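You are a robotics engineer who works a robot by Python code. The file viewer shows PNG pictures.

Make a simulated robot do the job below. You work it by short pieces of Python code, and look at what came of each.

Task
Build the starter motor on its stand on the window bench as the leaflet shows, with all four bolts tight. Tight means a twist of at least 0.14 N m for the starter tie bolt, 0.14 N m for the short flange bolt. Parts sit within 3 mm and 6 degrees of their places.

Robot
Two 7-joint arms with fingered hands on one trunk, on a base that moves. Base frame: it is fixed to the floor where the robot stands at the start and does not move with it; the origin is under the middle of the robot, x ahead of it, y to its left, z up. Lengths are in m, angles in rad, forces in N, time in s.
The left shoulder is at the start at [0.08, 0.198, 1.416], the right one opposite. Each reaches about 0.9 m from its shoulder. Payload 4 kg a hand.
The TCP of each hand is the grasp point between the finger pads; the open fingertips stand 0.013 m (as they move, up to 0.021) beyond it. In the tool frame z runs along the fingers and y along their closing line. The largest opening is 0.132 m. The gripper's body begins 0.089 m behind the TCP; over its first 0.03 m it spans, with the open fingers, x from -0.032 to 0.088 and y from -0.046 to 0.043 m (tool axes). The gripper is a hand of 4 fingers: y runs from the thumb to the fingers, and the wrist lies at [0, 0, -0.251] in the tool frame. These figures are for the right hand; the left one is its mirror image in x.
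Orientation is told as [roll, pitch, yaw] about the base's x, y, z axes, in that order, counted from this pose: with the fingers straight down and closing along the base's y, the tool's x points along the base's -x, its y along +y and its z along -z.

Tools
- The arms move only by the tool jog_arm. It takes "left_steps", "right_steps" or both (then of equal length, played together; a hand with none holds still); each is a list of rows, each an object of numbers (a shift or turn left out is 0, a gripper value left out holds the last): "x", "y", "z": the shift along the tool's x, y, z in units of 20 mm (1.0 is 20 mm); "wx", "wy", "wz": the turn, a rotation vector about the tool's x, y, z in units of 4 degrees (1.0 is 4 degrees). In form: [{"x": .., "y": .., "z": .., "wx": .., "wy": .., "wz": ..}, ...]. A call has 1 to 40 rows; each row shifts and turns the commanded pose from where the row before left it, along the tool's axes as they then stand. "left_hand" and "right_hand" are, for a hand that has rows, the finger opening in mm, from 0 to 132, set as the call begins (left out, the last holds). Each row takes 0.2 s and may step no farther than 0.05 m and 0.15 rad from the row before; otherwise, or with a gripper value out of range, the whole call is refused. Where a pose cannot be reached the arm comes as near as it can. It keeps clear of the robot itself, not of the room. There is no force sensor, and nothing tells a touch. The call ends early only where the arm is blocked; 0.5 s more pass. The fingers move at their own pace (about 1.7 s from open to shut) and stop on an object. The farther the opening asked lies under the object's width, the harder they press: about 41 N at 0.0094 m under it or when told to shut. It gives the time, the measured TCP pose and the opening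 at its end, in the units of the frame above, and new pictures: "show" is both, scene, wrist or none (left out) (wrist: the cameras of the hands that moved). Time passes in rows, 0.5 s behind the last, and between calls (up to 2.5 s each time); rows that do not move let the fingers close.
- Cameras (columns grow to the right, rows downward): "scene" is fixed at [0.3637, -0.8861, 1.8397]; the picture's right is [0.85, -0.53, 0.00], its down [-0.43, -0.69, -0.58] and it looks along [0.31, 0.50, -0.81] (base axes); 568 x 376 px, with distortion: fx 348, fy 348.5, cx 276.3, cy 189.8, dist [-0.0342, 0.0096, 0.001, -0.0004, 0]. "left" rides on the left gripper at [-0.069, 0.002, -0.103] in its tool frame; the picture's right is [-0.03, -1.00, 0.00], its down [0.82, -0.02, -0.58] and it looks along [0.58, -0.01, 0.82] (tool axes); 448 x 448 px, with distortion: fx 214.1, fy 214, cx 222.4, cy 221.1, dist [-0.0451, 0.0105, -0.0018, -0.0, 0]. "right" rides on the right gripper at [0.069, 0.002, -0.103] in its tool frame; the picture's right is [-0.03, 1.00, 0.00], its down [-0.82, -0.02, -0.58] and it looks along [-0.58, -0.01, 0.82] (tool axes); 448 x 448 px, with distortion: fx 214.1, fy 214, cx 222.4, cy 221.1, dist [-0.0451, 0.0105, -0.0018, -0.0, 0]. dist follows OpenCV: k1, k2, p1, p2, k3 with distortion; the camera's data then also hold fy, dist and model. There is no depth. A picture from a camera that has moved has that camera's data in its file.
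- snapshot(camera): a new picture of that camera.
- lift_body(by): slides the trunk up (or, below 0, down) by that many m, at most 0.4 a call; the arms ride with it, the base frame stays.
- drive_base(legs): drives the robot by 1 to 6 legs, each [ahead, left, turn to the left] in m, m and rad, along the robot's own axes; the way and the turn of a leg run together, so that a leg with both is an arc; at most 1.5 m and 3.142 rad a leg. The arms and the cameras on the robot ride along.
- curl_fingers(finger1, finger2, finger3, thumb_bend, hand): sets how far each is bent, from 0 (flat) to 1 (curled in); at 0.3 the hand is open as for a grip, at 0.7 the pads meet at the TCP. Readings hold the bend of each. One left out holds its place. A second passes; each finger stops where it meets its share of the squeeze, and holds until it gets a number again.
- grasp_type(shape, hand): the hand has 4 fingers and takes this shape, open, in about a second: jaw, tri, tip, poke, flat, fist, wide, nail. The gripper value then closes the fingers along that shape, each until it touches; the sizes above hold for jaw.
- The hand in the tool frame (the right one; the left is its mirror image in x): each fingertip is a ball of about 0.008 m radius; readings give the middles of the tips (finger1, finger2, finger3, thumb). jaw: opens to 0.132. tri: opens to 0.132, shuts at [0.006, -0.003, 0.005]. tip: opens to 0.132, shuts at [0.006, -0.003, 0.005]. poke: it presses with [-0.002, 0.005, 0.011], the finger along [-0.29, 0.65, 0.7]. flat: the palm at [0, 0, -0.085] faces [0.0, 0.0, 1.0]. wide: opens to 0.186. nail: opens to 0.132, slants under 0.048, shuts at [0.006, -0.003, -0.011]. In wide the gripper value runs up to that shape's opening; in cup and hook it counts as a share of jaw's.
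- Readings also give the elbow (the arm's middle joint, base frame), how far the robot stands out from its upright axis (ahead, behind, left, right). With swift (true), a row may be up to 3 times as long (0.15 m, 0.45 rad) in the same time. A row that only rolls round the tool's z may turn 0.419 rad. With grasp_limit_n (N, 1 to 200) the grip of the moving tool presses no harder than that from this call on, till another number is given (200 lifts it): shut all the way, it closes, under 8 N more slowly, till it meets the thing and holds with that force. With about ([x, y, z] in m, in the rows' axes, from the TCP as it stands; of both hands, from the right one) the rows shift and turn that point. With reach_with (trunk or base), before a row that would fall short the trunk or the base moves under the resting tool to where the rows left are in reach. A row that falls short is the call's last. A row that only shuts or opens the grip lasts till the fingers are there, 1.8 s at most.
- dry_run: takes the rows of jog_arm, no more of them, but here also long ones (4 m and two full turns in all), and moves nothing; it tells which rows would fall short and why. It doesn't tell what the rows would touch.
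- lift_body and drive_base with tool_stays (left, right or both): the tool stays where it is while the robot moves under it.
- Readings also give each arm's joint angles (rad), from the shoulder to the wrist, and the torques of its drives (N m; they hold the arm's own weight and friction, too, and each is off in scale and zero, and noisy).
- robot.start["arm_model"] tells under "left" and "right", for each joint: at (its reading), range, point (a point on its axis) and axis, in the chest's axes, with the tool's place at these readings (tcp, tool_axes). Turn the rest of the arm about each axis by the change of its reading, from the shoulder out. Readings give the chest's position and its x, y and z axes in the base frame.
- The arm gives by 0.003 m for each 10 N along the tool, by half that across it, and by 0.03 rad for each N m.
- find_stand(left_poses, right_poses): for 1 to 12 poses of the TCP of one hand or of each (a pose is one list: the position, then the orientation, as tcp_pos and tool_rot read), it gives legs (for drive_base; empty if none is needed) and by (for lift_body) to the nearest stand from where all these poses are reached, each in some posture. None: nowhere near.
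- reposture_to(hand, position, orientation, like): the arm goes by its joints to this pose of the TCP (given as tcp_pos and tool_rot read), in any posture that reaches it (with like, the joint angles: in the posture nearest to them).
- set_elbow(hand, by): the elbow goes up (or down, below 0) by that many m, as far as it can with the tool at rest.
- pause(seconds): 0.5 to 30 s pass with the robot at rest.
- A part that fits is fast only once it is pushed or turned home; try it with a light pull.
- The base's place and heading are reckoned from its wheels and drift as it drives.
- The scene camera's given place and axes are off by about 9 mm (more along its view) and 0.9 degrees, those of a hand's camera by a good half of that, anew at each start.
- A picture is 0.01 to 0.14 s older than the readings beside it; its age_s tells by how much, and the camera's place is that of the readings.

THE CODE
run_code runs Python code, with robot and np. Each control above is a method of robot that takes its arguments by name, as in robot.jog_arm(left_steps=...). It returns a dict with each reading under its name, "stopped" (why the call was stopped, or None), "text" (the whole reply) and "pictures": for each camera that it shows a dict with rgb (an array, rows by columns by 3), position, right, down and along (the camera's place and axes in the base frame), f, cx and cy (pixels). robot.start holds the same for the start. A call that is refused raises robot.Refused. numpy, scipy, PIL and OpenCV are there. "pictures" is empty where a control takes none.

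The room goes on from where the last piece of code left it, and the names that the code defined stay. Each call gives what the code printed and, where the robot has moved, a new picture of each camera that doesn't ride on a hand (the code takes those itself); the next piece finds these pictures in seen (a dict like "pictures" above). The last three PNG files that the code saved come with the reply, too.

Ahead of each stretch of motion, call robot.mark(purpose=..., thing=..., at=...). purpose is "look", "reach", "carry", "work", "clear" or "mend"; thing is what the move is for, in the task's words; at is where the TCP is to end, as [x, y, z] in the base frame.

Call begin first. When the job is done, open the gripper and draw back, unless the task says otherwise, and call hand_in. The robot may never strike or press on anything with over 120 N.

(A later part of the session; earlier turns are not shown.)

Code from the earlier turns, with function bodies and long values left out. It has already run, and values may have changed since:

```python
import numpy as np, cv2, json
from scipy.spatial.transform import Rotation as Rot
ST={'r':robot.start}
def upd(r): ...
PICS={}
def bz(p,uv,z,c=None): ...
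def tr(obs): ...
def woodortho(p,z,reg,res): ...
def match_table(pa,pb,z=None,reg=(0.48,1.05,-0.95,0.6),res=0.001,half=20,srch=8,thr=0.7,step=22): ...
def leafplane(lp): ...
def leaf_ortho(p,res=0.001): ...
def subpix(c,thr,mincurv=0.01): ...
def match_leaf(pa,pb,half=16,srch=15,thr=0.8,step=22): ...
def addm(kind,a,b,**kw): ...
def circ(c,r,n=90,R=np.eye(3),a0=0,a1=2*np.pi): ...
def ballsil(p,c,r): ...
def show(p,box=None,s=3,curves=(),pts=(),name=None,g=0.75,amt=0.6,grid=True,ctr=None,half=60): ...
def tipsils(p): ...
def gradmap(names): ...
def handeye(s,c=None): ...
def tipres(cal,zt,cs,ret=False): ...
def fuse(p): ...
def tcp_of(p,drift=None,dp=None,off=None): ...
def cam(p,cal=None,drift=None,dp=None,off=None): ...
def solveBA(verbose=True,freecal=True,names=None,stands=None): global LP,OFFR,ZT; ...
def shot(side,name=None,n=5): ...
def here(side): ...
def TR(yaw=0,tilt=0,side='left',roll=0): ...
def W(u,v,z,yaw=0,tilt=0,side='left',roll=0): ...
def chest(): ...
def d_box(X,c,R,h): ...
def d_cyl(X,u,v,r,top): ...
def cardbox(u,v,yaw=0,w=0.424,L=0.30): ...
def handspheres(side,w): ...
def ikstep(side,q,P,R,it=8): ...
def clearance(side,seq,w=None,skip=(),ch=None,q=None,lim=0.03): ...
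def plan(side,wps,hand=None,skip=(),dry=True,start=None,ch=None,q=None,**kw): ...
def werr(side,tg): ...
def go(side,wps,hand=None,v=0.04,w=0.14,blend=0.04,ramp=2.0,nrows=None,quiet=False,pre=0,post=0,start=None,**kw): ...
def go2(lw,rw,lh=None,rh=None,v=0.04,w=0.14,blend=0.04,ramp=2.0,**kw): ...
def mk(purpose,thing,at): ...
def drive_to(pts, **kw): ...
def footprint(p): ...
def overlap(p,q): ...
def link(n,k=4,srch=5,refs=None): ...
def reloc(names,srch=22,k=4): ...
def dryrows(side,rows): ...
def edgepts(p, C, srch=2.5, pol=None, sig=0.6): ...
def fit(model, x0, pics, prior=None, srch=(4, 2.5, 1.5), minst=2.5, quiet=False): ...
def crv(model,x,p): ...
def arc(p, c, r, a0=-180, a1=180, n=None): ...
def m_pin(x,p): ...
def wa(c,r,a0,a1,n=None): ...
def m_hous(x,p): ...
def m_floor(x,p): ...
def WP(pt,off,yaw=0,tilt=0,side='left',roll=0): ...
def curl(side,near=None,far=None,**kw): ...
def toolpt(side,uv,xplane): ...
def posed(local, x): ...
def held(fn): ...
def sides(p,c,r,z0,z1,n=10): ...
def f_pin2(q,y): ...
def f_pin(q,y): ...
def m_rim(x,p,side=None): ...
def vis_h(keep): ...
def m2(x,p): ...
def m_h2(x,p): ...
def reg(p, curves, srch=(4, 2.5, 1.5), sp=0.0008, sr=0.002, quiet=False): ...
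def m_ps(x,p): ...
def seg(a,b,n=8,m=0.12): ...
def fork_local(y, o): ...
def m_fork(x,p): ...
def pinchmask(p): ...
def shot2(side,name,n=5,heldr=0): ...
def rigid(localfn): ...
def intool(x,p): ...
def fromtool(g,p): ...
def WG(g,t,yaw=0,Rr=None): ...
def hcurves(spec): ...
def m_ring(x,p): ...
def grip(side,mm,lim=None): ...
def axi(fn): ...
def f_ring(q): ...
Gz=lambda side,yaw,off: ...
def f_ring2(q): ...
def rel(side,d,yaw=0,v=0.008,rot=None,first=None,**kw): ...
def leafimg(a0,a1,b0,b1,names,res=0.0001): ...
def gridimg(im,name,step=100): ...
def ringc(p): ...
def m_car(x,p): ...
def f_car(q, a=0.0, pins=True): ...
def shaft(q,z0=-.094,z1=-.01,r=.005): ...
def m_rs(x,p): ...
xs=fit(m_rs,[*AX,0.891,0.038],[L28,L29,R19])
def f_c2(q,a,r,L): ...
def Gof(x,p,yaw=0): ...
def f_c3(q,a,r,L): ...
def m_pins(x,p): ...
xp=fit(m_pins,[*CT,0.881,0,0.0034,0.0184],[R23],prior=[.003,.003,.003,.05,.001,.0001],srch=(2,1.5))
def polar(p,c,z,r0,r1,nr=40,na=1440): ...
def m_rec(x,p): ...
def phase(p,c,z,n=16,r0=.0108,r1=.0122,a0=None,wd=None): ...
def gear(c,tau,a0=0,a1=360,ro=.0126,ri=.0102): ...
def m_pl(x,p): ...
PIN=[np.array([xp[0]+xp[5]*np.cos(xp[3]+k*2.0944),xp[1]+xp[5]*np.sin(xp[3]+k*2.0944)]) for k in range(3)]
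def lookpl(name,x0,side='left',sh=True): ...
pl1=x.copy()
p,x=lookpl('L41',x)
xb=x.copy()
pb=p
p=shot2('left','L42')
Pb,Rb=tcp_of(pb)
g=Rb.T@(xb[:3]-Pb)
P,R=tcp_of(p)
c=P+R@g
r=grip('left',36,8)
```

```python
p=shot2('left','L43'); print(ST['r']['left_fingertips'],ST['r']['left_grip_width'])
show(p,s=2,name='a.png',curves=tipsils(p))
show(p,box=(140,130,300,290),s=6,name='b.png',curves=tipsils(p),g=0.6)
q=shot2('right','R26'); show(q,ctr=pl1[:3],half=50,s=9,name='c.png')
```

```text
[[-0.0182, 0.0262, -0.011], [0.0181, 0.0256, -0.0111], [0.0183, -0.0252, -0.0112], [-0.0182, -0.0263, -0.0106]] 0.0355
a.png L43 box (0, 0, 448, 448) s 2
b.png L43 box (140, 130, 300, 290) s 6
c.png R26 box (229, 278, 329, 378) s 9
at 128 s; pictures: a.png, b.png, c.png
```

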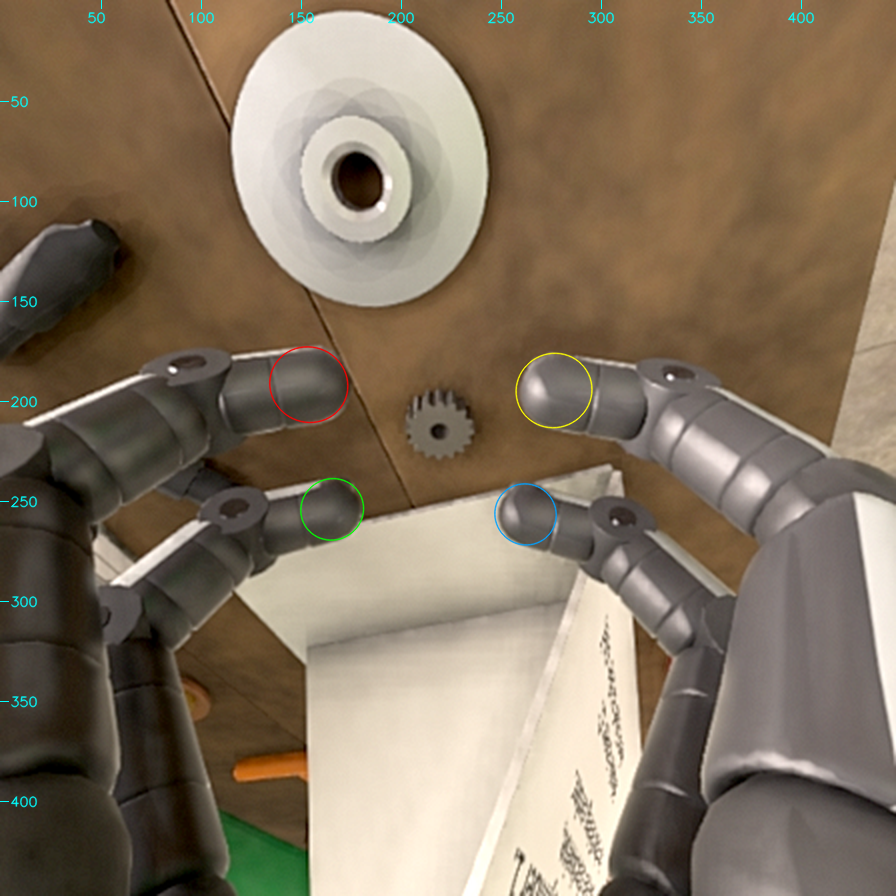

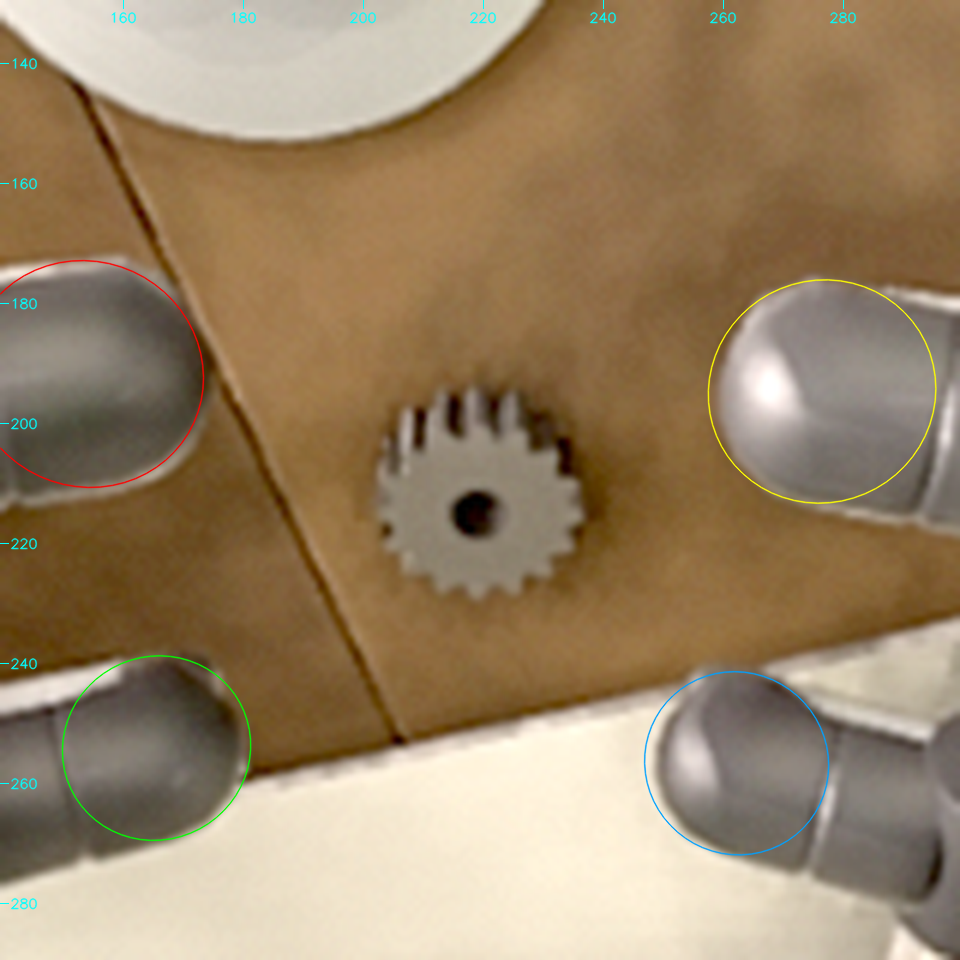

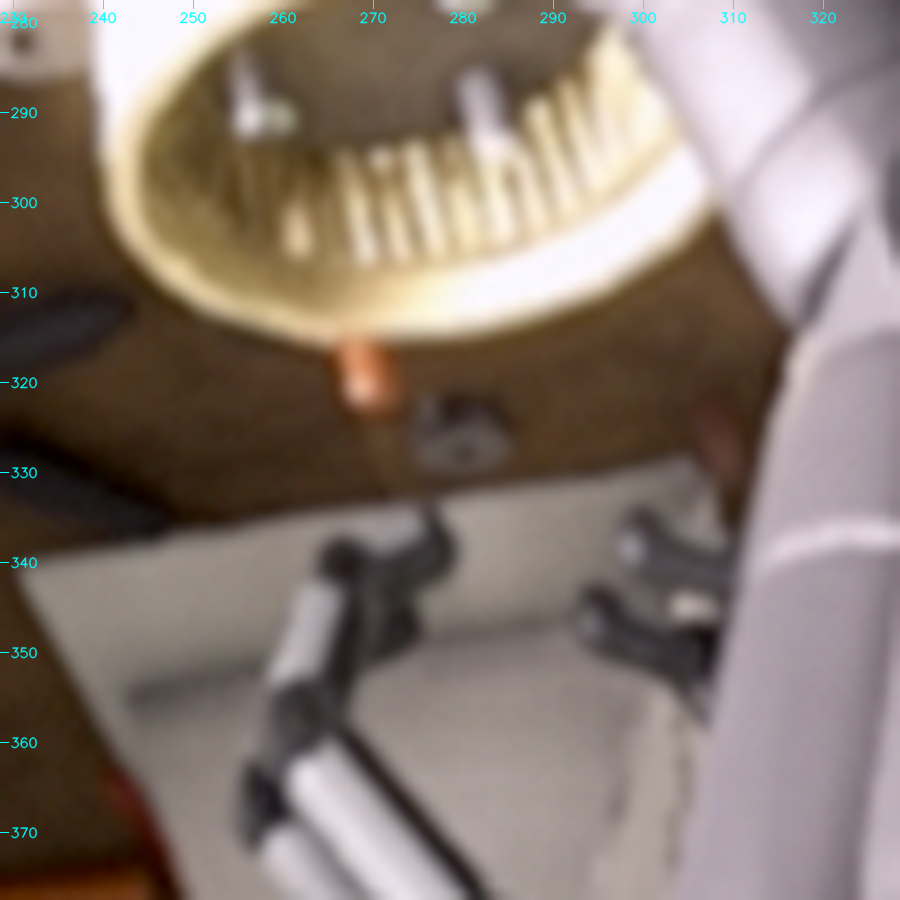

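```python
p=shot2('left','L43',n=12)
show(p,box=(235,225,335,295),s=12,name='a.png',g=0.7,curves=tipsils(p))
show(p,box=(95,160,195,280),s=9,name='b.png',g=0.5,curves=tipsils(p))
show(PICS['L40'],box=(230,210,320,270),s=12,name='c.png',g=0.7)
```

```text
a.png L43 box (235, 225, 335, 295) s 12
b.png L43 box (95, 160, 195, 280) s 9
c.png L40 box (230, 210, 320, 270) s 12
at 128 s; pictures: a.png, b.png, c.png
```

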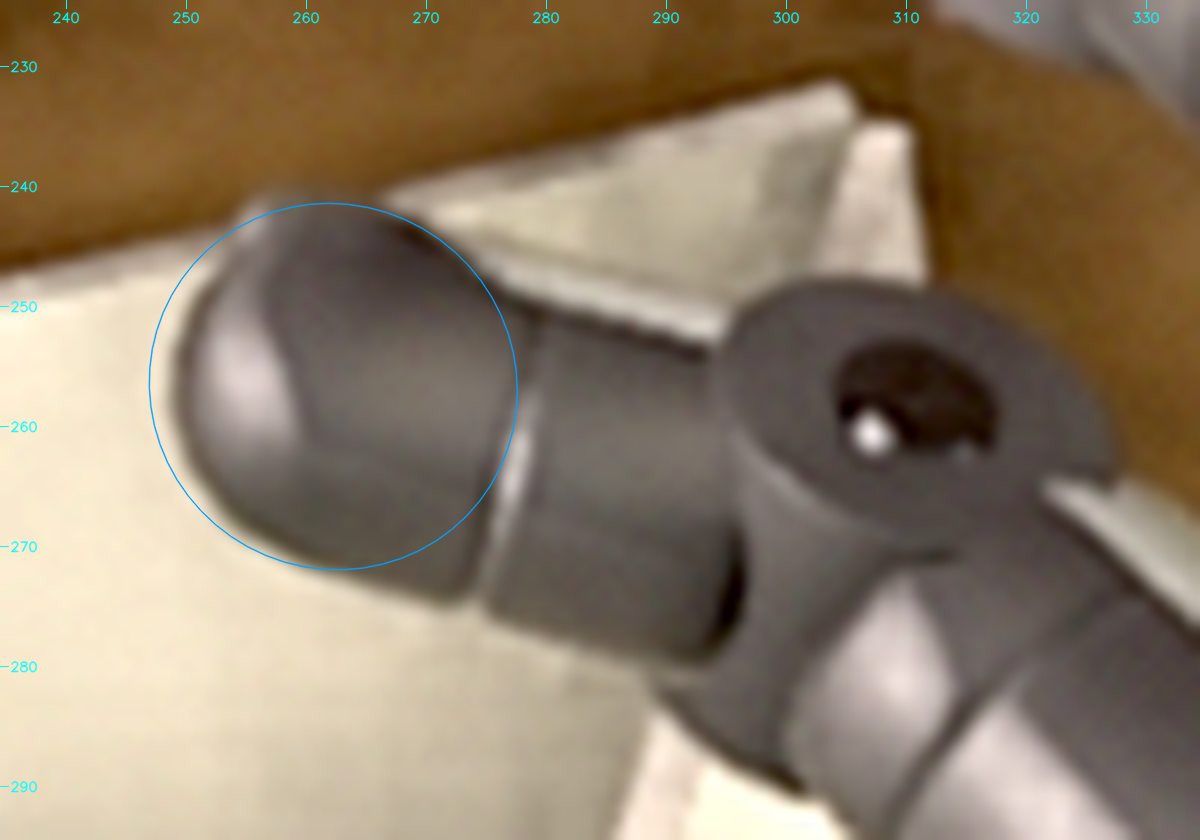

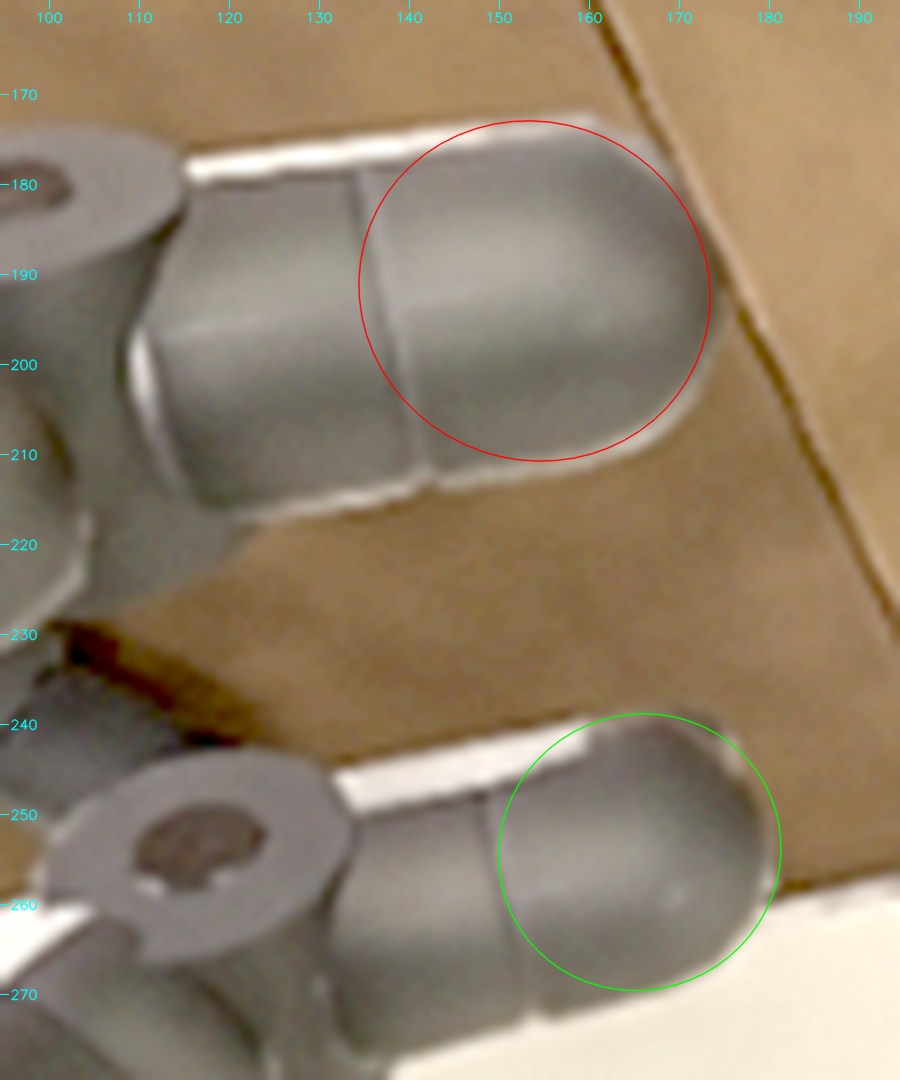

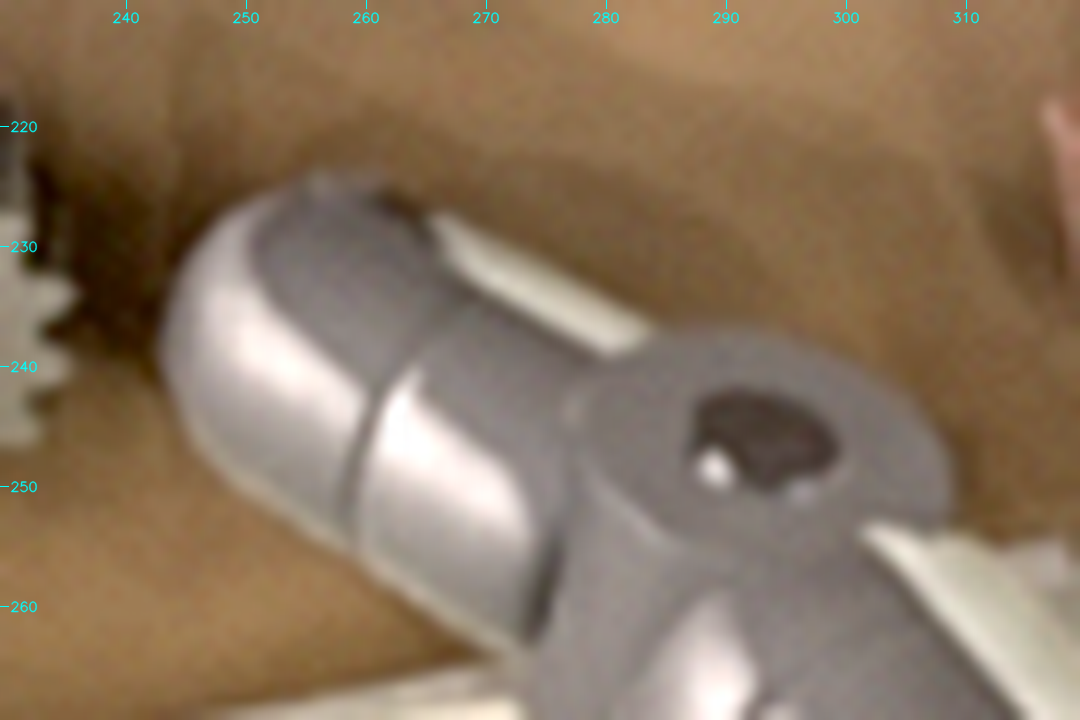

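```python
p=PICS['L43']; link('L43'); solveBA(1,False,['L43'],[])
x=fit(m_pl,pl1,[p],prior=[.003,.003,.0002,.2],srch=(3,2,1.5,1.2)); pl1=x.copy(); print(np.degrees(x[3]),phase(p,x[:2],0.77))
def m_cov(x,p):
    u,v,z,r,zb,rb,rh=x
    return [arc(p,(u,v,z),r,70,290),arc(p,(u,v,zb),rb,60,300),arc(p,(u,v,0.760),r,-50,50)]
xcov=fit(m_cov,[0.648,-0.251,0.763,0.0345,0.772,0.012,0.005],[PICS[n] for n in ['L43','L32','L40','L31']],srch=(5,3,2,1.5))
show(PICS['L40'],s=2,name='a.png',curves=crv(m_cov,xcov,PICS['L40']))
show(PICS['L40'],box=(300,200,370,270),s=12,name='b.png',g=0.6)
show(PICS['L32'],s=2,name='c.png',curves=crv(m_cov,xcov,PICS['L32']))
```

```text
L43 [ 0.6  0.7  0.   0.4 -0.1  0.3]
fit [ 651.9 -170.7  770.    60.1] +- [0.09 0.15 0.2  6.9 ] rms px 0.32 n 168
3.442585832484664 (np.float64(4.050925243991065), np.float64(0.08998605310668165))
fit [ 647.9 -250.1  763.4   34.3  772.4   13.9    5. ] +- [ 0.06  0.03  0.26  0.07  0.35  0.07 20.  ] rms px 0.35 n 357
a.png L40 box (0, 0, 448, 448) s 2
b.png L40 box (300, 200, 370, 270) s 12
c.png L32 box (0, 0, 448, 448) s 2
at 128 s; pictures: a.png, b.png, c.png
```

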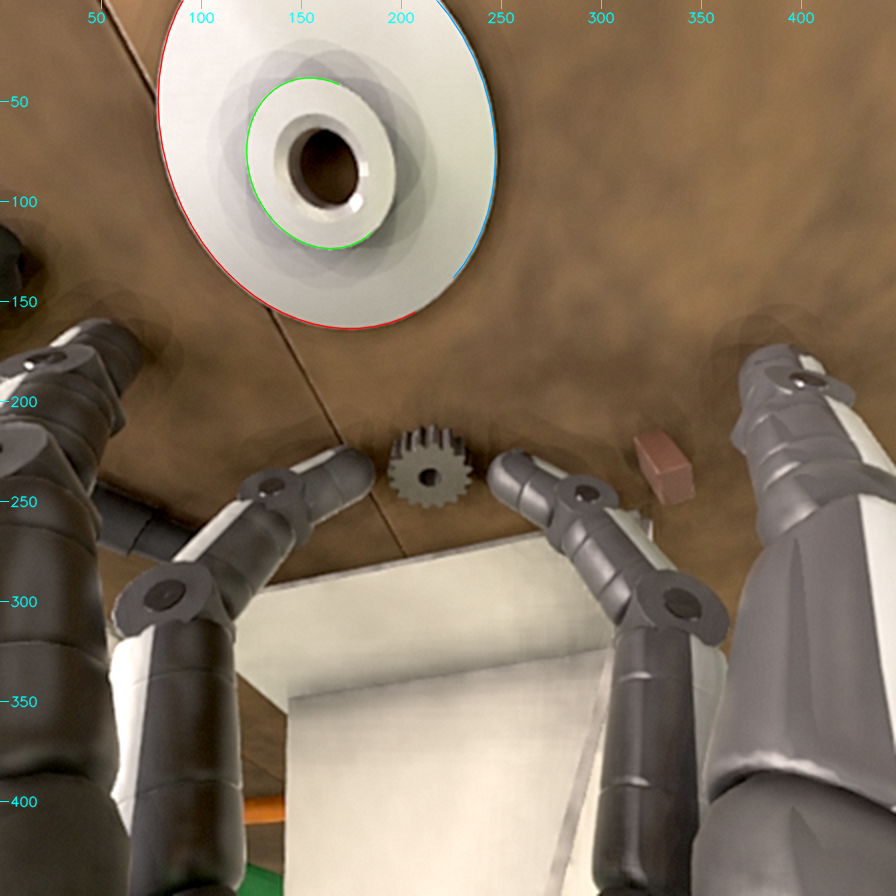

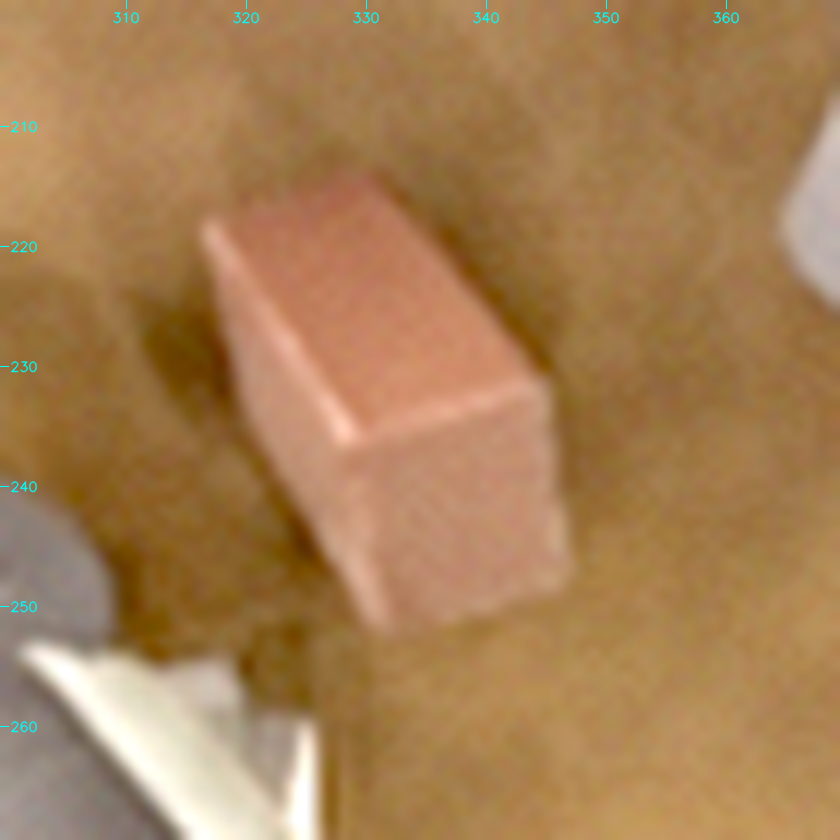

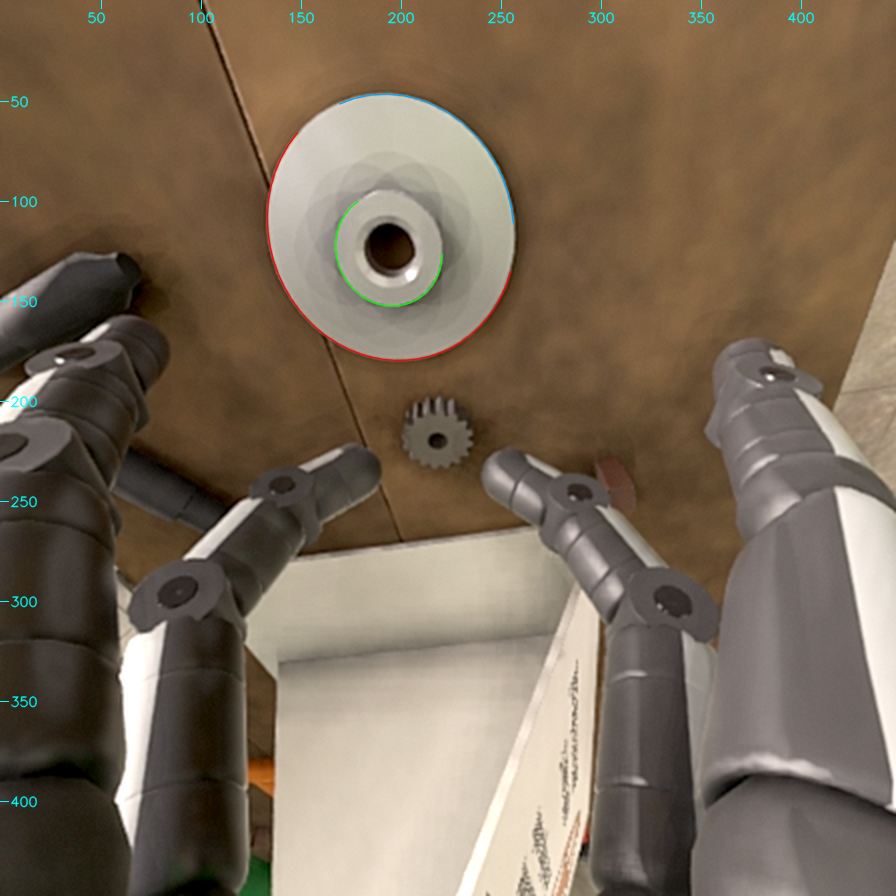

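```python
p=PICS['L40']
def brushpts(x):
    u,v,a,L,Wd,H=x; Z=Rot.from_euler('z',a).as_matrix()
    return np.array([[sx*L/2,sy*Wd/2,z] for z in (0,H) for sx,sy in ((-1,-1),(1,-1),(1,1),(-1,1))])@Z.T+[u,v,0.76]
print([bz(p,np.array(k,float),0.76).round(4) for k in [(316.5,218),(330.3,214),(319.5,233)]])
for H in (0.016,0.018,0.020): print(H,[bz(p,np.array(k,float),0.76+H).round(4) for k in [(328.5,236),(345.3,231),(331,252.5),(347,248)]])
```

```text
[array([ 0.5918, -0.1589,  0.76  ]), array([ 0.5834, -0.1592,  0.76  ]), array([ 0.5906, -0.1462,  0.76  ])]
0.016 [array([ 0.591 , -0.1573,  0.776 ]), array([ 0.5819, -0.1579,  0.776 ]), array([ 0.5899, -0.1437,  0.776 ]), array([ 0.5807, -0.1443,  0.776 ])]
0.018 [array([ 0.5917, -0.1592,  0.778 ]), array([ 0.5828, -0.1599,  0.778 ]), array([ 0.5907, -0.1459,  0.778 ]), array([ 0.5817, -0.1466,  0.778 ])]
0.02 [array([ 0.5925, -0.1612,  0.78  ]), array([ 0.5838, -0.1618,  0.78  ]), array([ 0.5914, -0.1482,  0.78  ]), array([ 0.5826, -0.1488,  0.78  ])]
at 128 s; pictures: none, as the robot has not moved
```

```python
NL=np.array([0.0182,0.0002,-0.011])
Rt=TR(98.2); t0=np.array([pl1[0],pl1[1],0.769])-Rt@NL; print(t0)
wp=[(t0+[0,0,0.036],Rt),(t0+[0,0,0.005],Rt)]
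plan('left',wp,skip=('bench',),blend=0.01)
r=go('left',wp,v=0.012,w=0.14,blend=0.01)
```

```text
[ 0.6543 -0.1887  0.758 ]
left 7 rows; every row is in reach | close: {('hand', 'card'): (0.023, 6)} of 9 | ik 0.0002 [ 0.05 -0.25 -0.05  1.75  2.61  1.74  2.71]
left 8 rows; at [ 0.6534 -0.1903  0.7645] err mm [-0.9 -1.6  1.5] deg [ 0.1  -0.24 -0.05] grip 0.0358 q [0.04, -0.257, -0.044, 1.752, 2.604, 1.74, 2.716] t 130.1
at 130 s; pictures: scene
```

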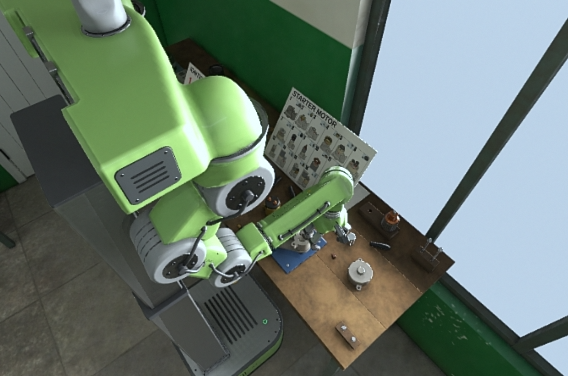

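```python
p,x=lookpl('L44',pl1)
show(p,s=2,name='a.png',curves=tipsils(p))
```

```text
L44 [0. 0. 0. 0. 0. 0.]
fit [ 650.5 -170.7  770.1   40.8] +- [0.06 0.19 0.19 4.23] rms px 0.31 n 171
tau 2.336735941956423 (np.float64(3.813223530216512), np.float64(0.11706696974675267))
planet in tool [ 0.0198 -0.0001 -0.0056] tcp [ 0.6534 -0.1903  0.7645] tips [array([ 0.6761, -0.1688,  0.7757]), array([ 0.6258, -0.1758,  0.7756])] [[ 0.0181  0.0256 -0.0111]
 [ 0.0183 -0.0252 -0.0112]]
b.png L44 box (150, 186, 278, 314) s 7
a.png L44 box (0, 0, 448, 448) s 2
at 130 s; pictures: b.png, a.png
```

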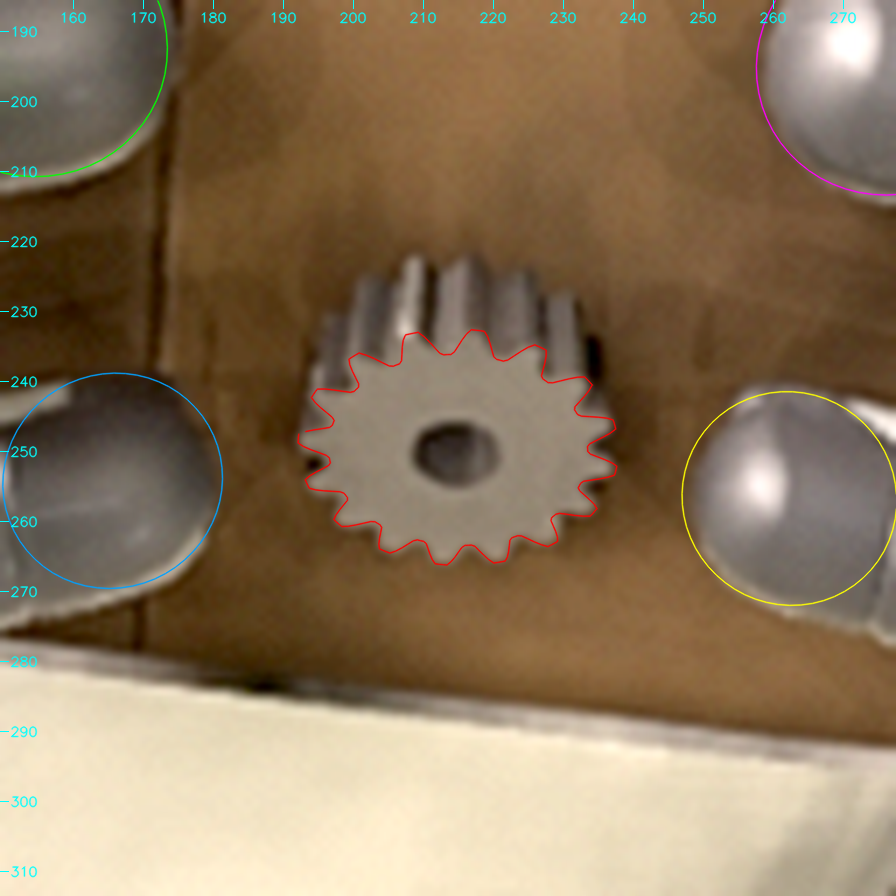

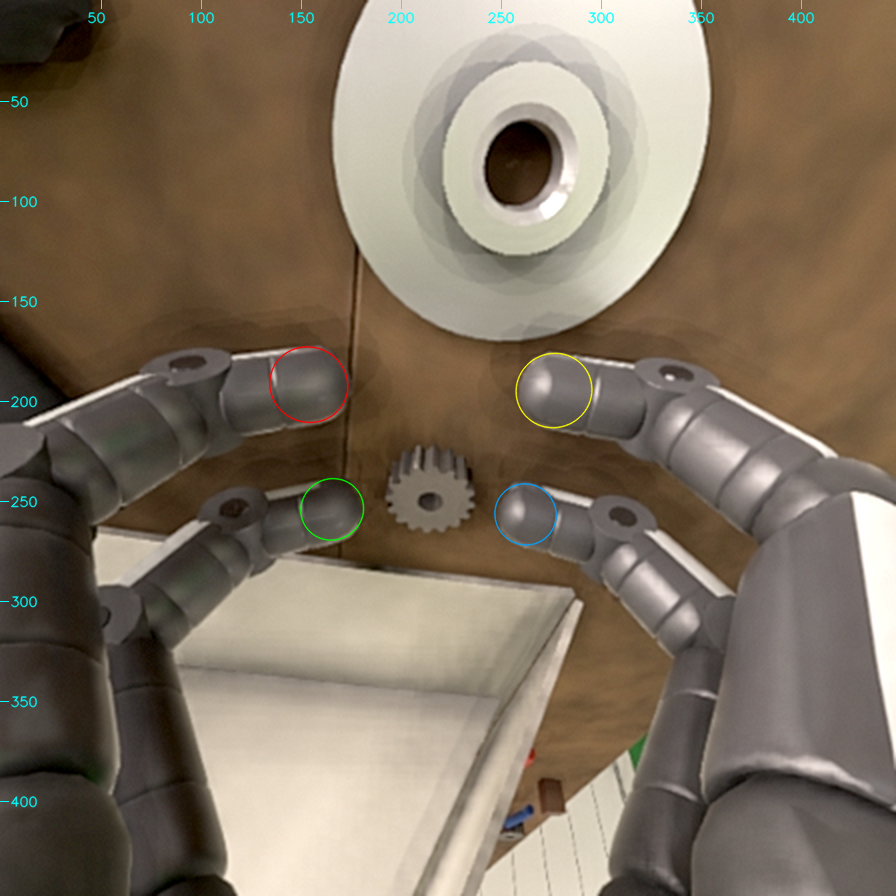

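```python
d=TR(98.2)@np.array([0.0013,0,0])+[0,0,-0.0068]
r=rel('left',d,v=0.004); print(r['left_tcp_pos'],r['left_fingertips'],r['left_joint torques'])
```

```text
left 4 rows; at [ 0.6537 -0.1893  0.7579] err mm [ 0.5 -0.3  0.2] deg [-0.06  0.07 -0.03] grip 0.0357 q [0.047, -0.246, -0.051, 1.73, 2.618, 1.712, 2.719] t 131.1
[0.6735, -0.1117, 0.7583] [[-0.0182, 0.0262, -0.011], [0.0181, 0.0256, -0.0111], [0.0183, -0.0252, -0.0112], [-0.0176, -0.0266, -0.0114]] [0.29, 3.11, 5.58, 4.29, -0.24, -0.06, 0.06]
at 131 s; pictures: scene
```

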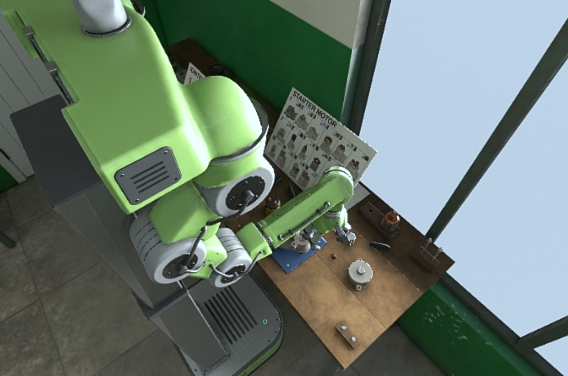

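```python
def lookpl(name,x0,side='left',sh=True,extra=()):
    p=shot2(side,name); link(name); solveBA(1,False,[name],[])
    if len(extra): reg(p,extra)
    x=fit(m_pl,x0,[p],prior=[.003,.003,.0002,.2],srch=(3,2,1.5,1.2)); print('tau',np.degrees(x[3]), phase(p,x[:2],x[2]))
    P,R=tcp_of(p); print('planet in tool',R.T@(x[:3]-P),'tcp',P,'tips',[(P+R@t).round(4) for t in p['tips'][1:3]],p['tips'][1:3])
    if sh: show(p,ctr=x[:3],half=64,s=7,name='b.png',curves=[gear(x[:3],np.degrees(x[3]))]+tipsils(p))
    return p,x
p,x=lookpl('L45',pl1,extra=m_cov(xcov,PICS['L44'])[:2])
```

```text
L45 [0. 0. 0. 0. 0. 0.]
reg L45 [ 0.8  1.4 -0.6  0.4 -0.5  0.3] rms px 0.18 66
fit [ 651.8 -170.3  770.1   78.2] +- [0.06 0.2  0.18 4.29] rms px 0.31 n 171
tau 4.482157799606615 (np.float64(3.819292547605198), np.float64(0.11936012043771241))
planet in tool [ 0.0179 -0.0003 -0.0128] tcp [ 0.6547 -0.188   0.7573] tips [array([ 0.6774, -0.1665,  0.7685]), array([ 0.6271, -0.1735,  0.7684])] [[ 0.0181  0.0256 -0.0111]
 [ 0.0183 -0.0252 -0.0112]]
b.png L45 box (150, 193, 278, 321) s 7
at 131 s; pictures: b.png
```

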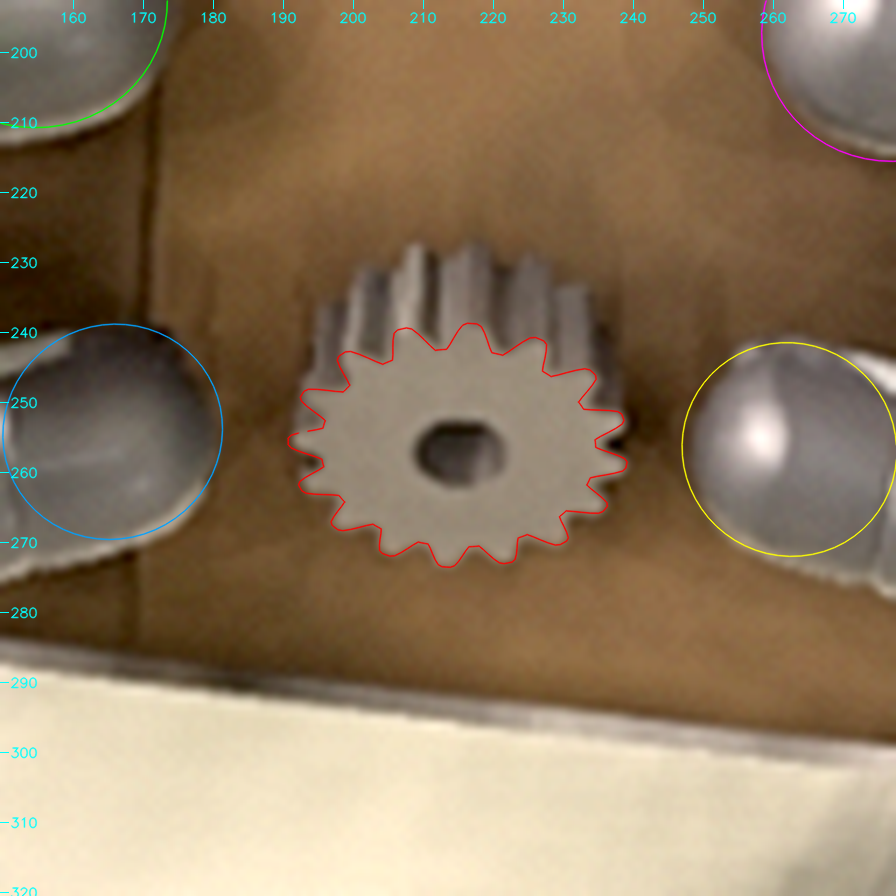

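```python
xb=x.copy(); pb=p
r=grip('left',0,8)
mk('carry','planet gear',[0.643,-0.476,0.89])
r=go('left',[(here('left')[0]+[0,0,0.016],here('left')[1])],v=0.008,ramp=0); print(r['left_fingertips'],r['left_bend'])
```

```text
left tips [[-0.018, 0.0177, -0.0113], [0.0185, 0.0193, -0.0117], [0.0174, -0.0187, -0.011], [-0.0183, -0.0217, -0.011]] bend [0.7, 0.69, 0.69, 0.53] grip 0.0247 t 131.8
left 3 rows; at [ 0.6542 -0.1878  0.7723] err mm [ 0.7  1.3 -1.4] deg [ 0.03 -0.07  0.05] grip 0.0052 q [0.051, -0.269, -0.028, 1.777, 2.588, 1.777, 2.688] t 133.0
[[-0.0176, 0.0045, -0.0095], [0.0179, 0.0182, -0.0113], [0.0177, -0.0183, -0.0095], [-0.0178, -0.0081, -0.0102]] [0.75, 0.7, 0.7, 0.62]
at 133 s; pictures: scene
```

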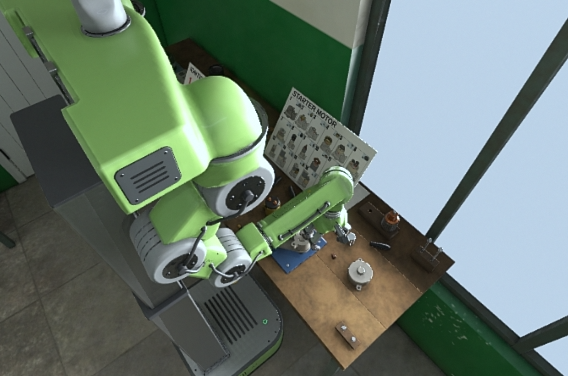

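```python
p=shot2('left','L46'); Pb,Rb=tcp_of(pb); g=Rb.T@(xb[:3]-Pb); P,R=tcp_of(p); c=P+R@g
show(p,ctr=c,half=64,s=7,name='b.png',curves=[gear(c,4),gear(xb[:3],4)]+tipsils(p))
show(p,s=2,name='a.png')
```

```text
b.png L46 box (150, 193, 278, 321) s 7
a.png L46 box (0, 0, 448, 448) s 2
at 133 s; pictures: b.png, a.png
```

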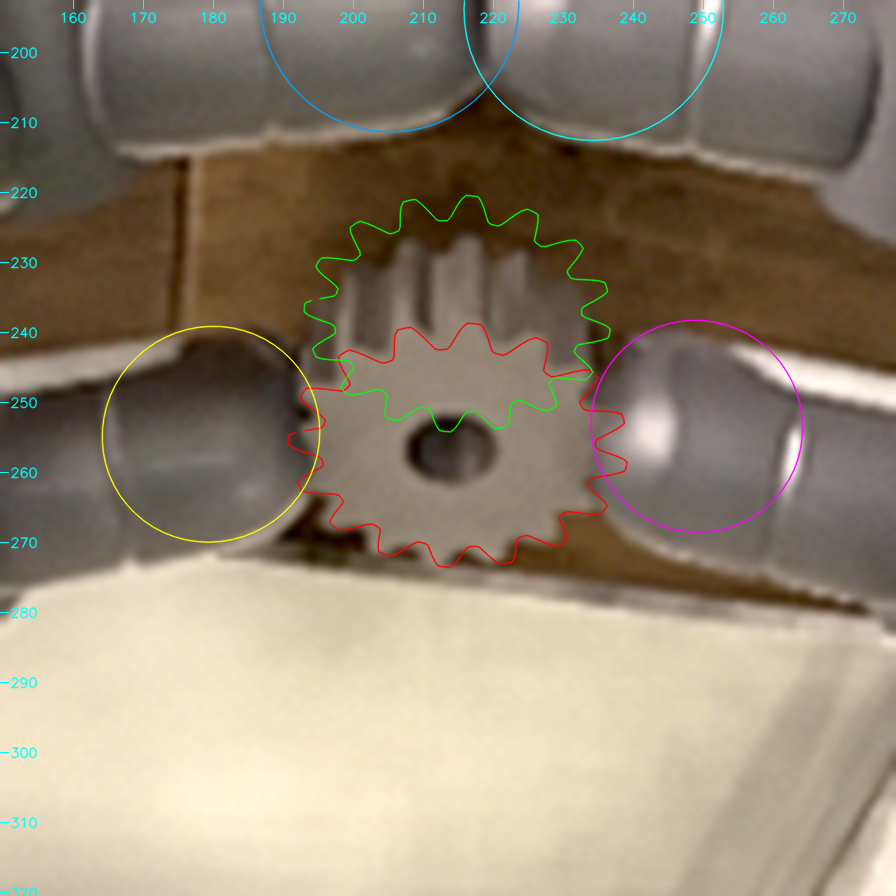

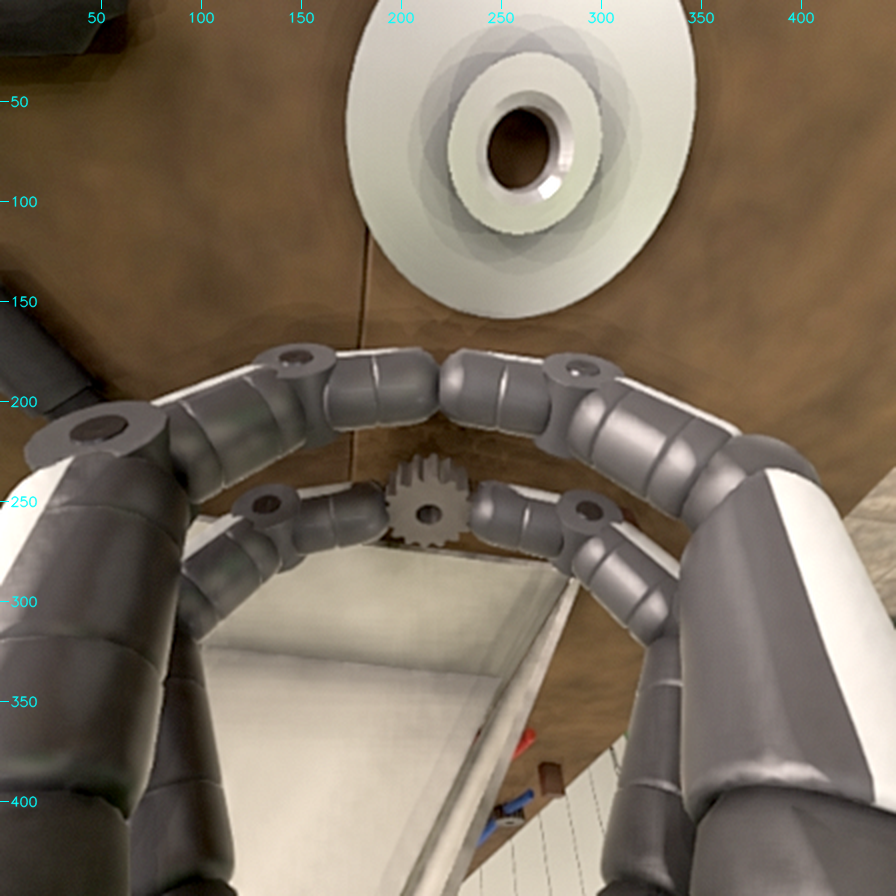

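```python
def m_plh(x,p):
    Rr=Rot.from_rotvec([x[3],x[4],0]).as_matrix(); t=np.array(x[:3]); o=Rr.T@(cam(p)[0]-t); b=np.degrees(np.arctan2(o[1],o[0])); ta=np.degrees(x[5])
    C=[gear((0,0,0),ta,b+115,b+245),gear((0,0,0),ta,b-50,b+50),gear((0,0,-0.010),ta,b-45,b+45),circ((0,0,0),RB,24)]
    return [c@Rr.T+t for c in C]
RB=0.0033
x45=fit(m_plh,[*xb[:3],0,0,np.radians(4)],[pb],prior=[.002,.002,.002,.05,.05,.1],srch=(2,1.5,1.2)); print(np.degrees(x45[3:]),Gof(x45,pb)[0],x45[:3]-xb[:3])
p=PICS['L46']; P,R=tcp_of(p); c=P+R@g
x46=fit(m_plh,[*c,0,0,np.radians(4)],[p],prior=[.002,.002,.002,.05,.05,.1],srch=(2,1.5,1.2)); print(np.degrees(x46[3:]),Gof(x46,p)[0])
show(p,ctr=c,half=40,s=11,name='b.png',curves=m_plh(x46,p))
```

```text
Traceback (most recent call last):
  File "code160", line 6, in <module>
    x45=fit(m_plh,[*xb[:3],0,0,np.radians(4)],[pb],prior=[.002,.002,.002,.05,.05,.1],srch=(2,1.5,1.2)); print(np.degrees(x45[3:]),Gof(x45,pb)[0],x45[:3]-xb[:3])
  File "code34", line 36, in fit
    so=least_squares(res,x,x_scale=0.001); x=so.x
  File "code34", line 34, in res
    d=((pj(p,un(c)[0],cc)-e)*n).sum(1)/0.4; R.append(w*d/(1+(d/1.5)**2)**0.35*0.6)
        ~~~~~~~~~~~~~~~~~^~
ValueError: operands could not be broadcast together with shapes (61,2) (60,2)
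at 133 s; pictures: none, as the robot has not moved
```

```python
def gear(c,tau,a0=0,a1=360,ro=.0126,ri=.0102):
    t=np.radians(np.linspace(a0,a1,int(round((a1-a0)/1.5+0.01))+1)); r=(ro+ri)/2+(ro-ri)/2*np.clip(1.25*np.cos(16*(t-np.radians(tau))),-1,1); return np.c_[c[0]+r*np.cos(t),c[1]+r*np.sin(t),np.full(len(t),c[2])]
def m_plh(x,p):
    Rr=Rot.from_rotvec([x[3],x[4],0]).as_matrix(); t=np.array(x[:3]); o=cam(p)[0]-t; b=round(np.degrees(np.arctan2(o[1],o[0]))/15)*15 if '_b' not in p else p['_b']; p['_b']=b; ta=np.degrees(x[5])
    C=[gear((0,0,0),ta,b+120,b+240),gear((0,0,0),ta,b-51,b+51),gear((0,0,-0.010),ta,b-45,b+45),circ((0,0,0),RB,24)]
    return [c@Rr.T+t for c in C]
x45=fit(m_plh,[*xb[:3],0,0,np.radians(4)],[pb],prior=[.002,.002,.002,.05,.05,.1],srch=(2,1.5,1.2)); print(np.degrees(x45[3:]),Gof(x45,pb)[0],x45[:3]-xb[:3])
p=PICS['L46']; P,R=tcp_of(p); c=P+R@g
x46=fit(m_plh,[*c,0,0,np.radians(4)],[p],prior=[.002,.002,.002,.05,.05,.1],srch=(2,1.5,1.2)); print(np.degrees(x46[3:]),Gof(x46,p)[0])
show(p,ctr=c,half=40,s=11,name='b.png',curves=m_plh(x46,p))
```

```text
fit [ 651.8 -171.1  770.9   -5.1    8.2   68. ] +- [ 0.08  0.44  0.47  8.77 11.21  6.04] rms px 0.35 n 226
[-0.2906  0.4682  3.8953] [ 0.0172 -0.0004 -0.0136] [-0.     -0.0008  0.0008]
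fit [ 651.9 -170.7  785.5   47.8  -51.6   20.1] +- [0.07 0.35 0.38 8.47 8.48 3.7 ] rms px 0.32 n 225
[ 2.7408 -2.9537  1.152 ] [ 0.0173  0.0002 -0.0132]
b.png L46 box (174, 217, 254, 297) s 11
at 133 s; pictures: b.png
```

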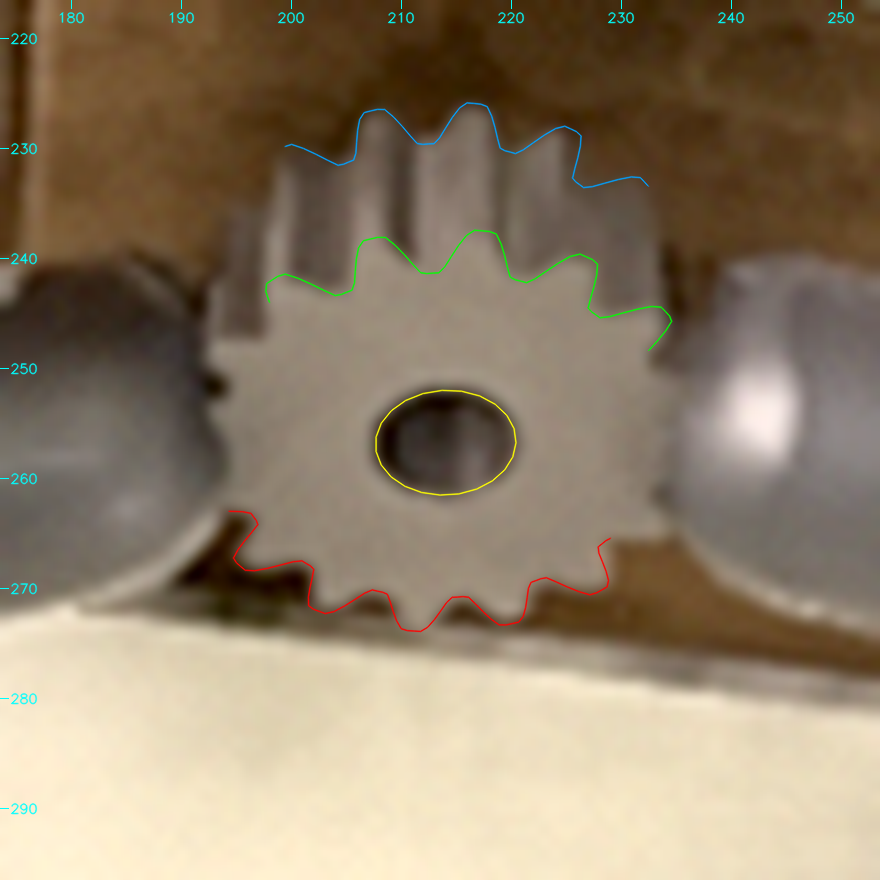

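```python
def Gpl(x,p,bias=np.array([0.0007,0.0001,0.0008])):
    g,Rg=Gof(x,p,x[5]); return g+bias,Rg
G1=Gpl(x46,p)
P0,R0=here('left')
goal=WG(G1,[*PIN[0],0.914],-4.5-90)
print(goal[0],Rot.from_matrix(goal[1]@TR(0).T).as_rotvec(degrees=True))
wp=[(P0+[0,0,0.05],R0),W(0.635,-0.29,0.91,55),(goal[0]+[0,0.03,0.016],goal[1]),goal]
plan('left',wp,hand=10)
r=go('left',wp,v=0.035); print(r['left_fingertips'])
```

```text
[ 0.6426 -0.4759  0.9024] [3.0061 2.321  2.5248]
left 16 rows; every row is in reach | close: {('hand', 'card'): (0.023, 0), ('hand', 'bench'): (0.009, 0), ('hand', 'motor'): (-0.004, 36), ('hand', 'boss'): (0.03, 36)} of 37 | ik 0.0002 [-0.87 -0.03  0.3   1.59  2.17  2.49  1.52]
left 16 rows; at [ 0.6432 -0.4774  0.9014] err mm [ 0.6 -1.5 -0.9] deg [ 0.2   0.23 -0.06] grip 0.0052 q [-0.871, -0.024, 0.302, 1.588, 2.147, 2.513, 1.492] t 136.8
[[-0.0183, 0.0038, -0.0109], [0.0173, 0.0168, -0.0108], [0.0176, -0.0158, -0.0117], [-0.0178, -0.0079, -0.0112]]
at 137 s; pictures: scene
```

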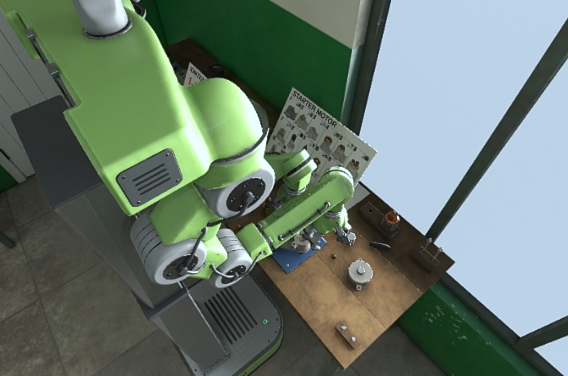

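```python
p=shot2('left','L47'); q=shot2('right','R27')
P,R=tcp_of(p); c=P+R@G1[0]
cs=m_pins(xp,p)+[circ((*xs[:2],xs[2]),xs[3])]+hcurves(['e-','e+','s-','s+'])
show(p,s=2,name='a.png',curves=cs+[gear(c,-4.5)])
show(p,ctr=c+[-0.012,0,-0.015],half=75,s=6,name='b.png',curves=cs+[gear(c,-4.5)])
show(q,ctr=c+[-0.012,0,-0.015],half=50,s=9,name='c.png',curves=[gear(c,-4.5)])
```

```text
a.png L47 box (0, 0, 448, 448) s 2
b.png L47 box (139, 146, 289, 296) s 6
c.png R27 box (221, 252, 321, 352) s 9
at 137 s; pictures: a.png, b.png, c.png
```

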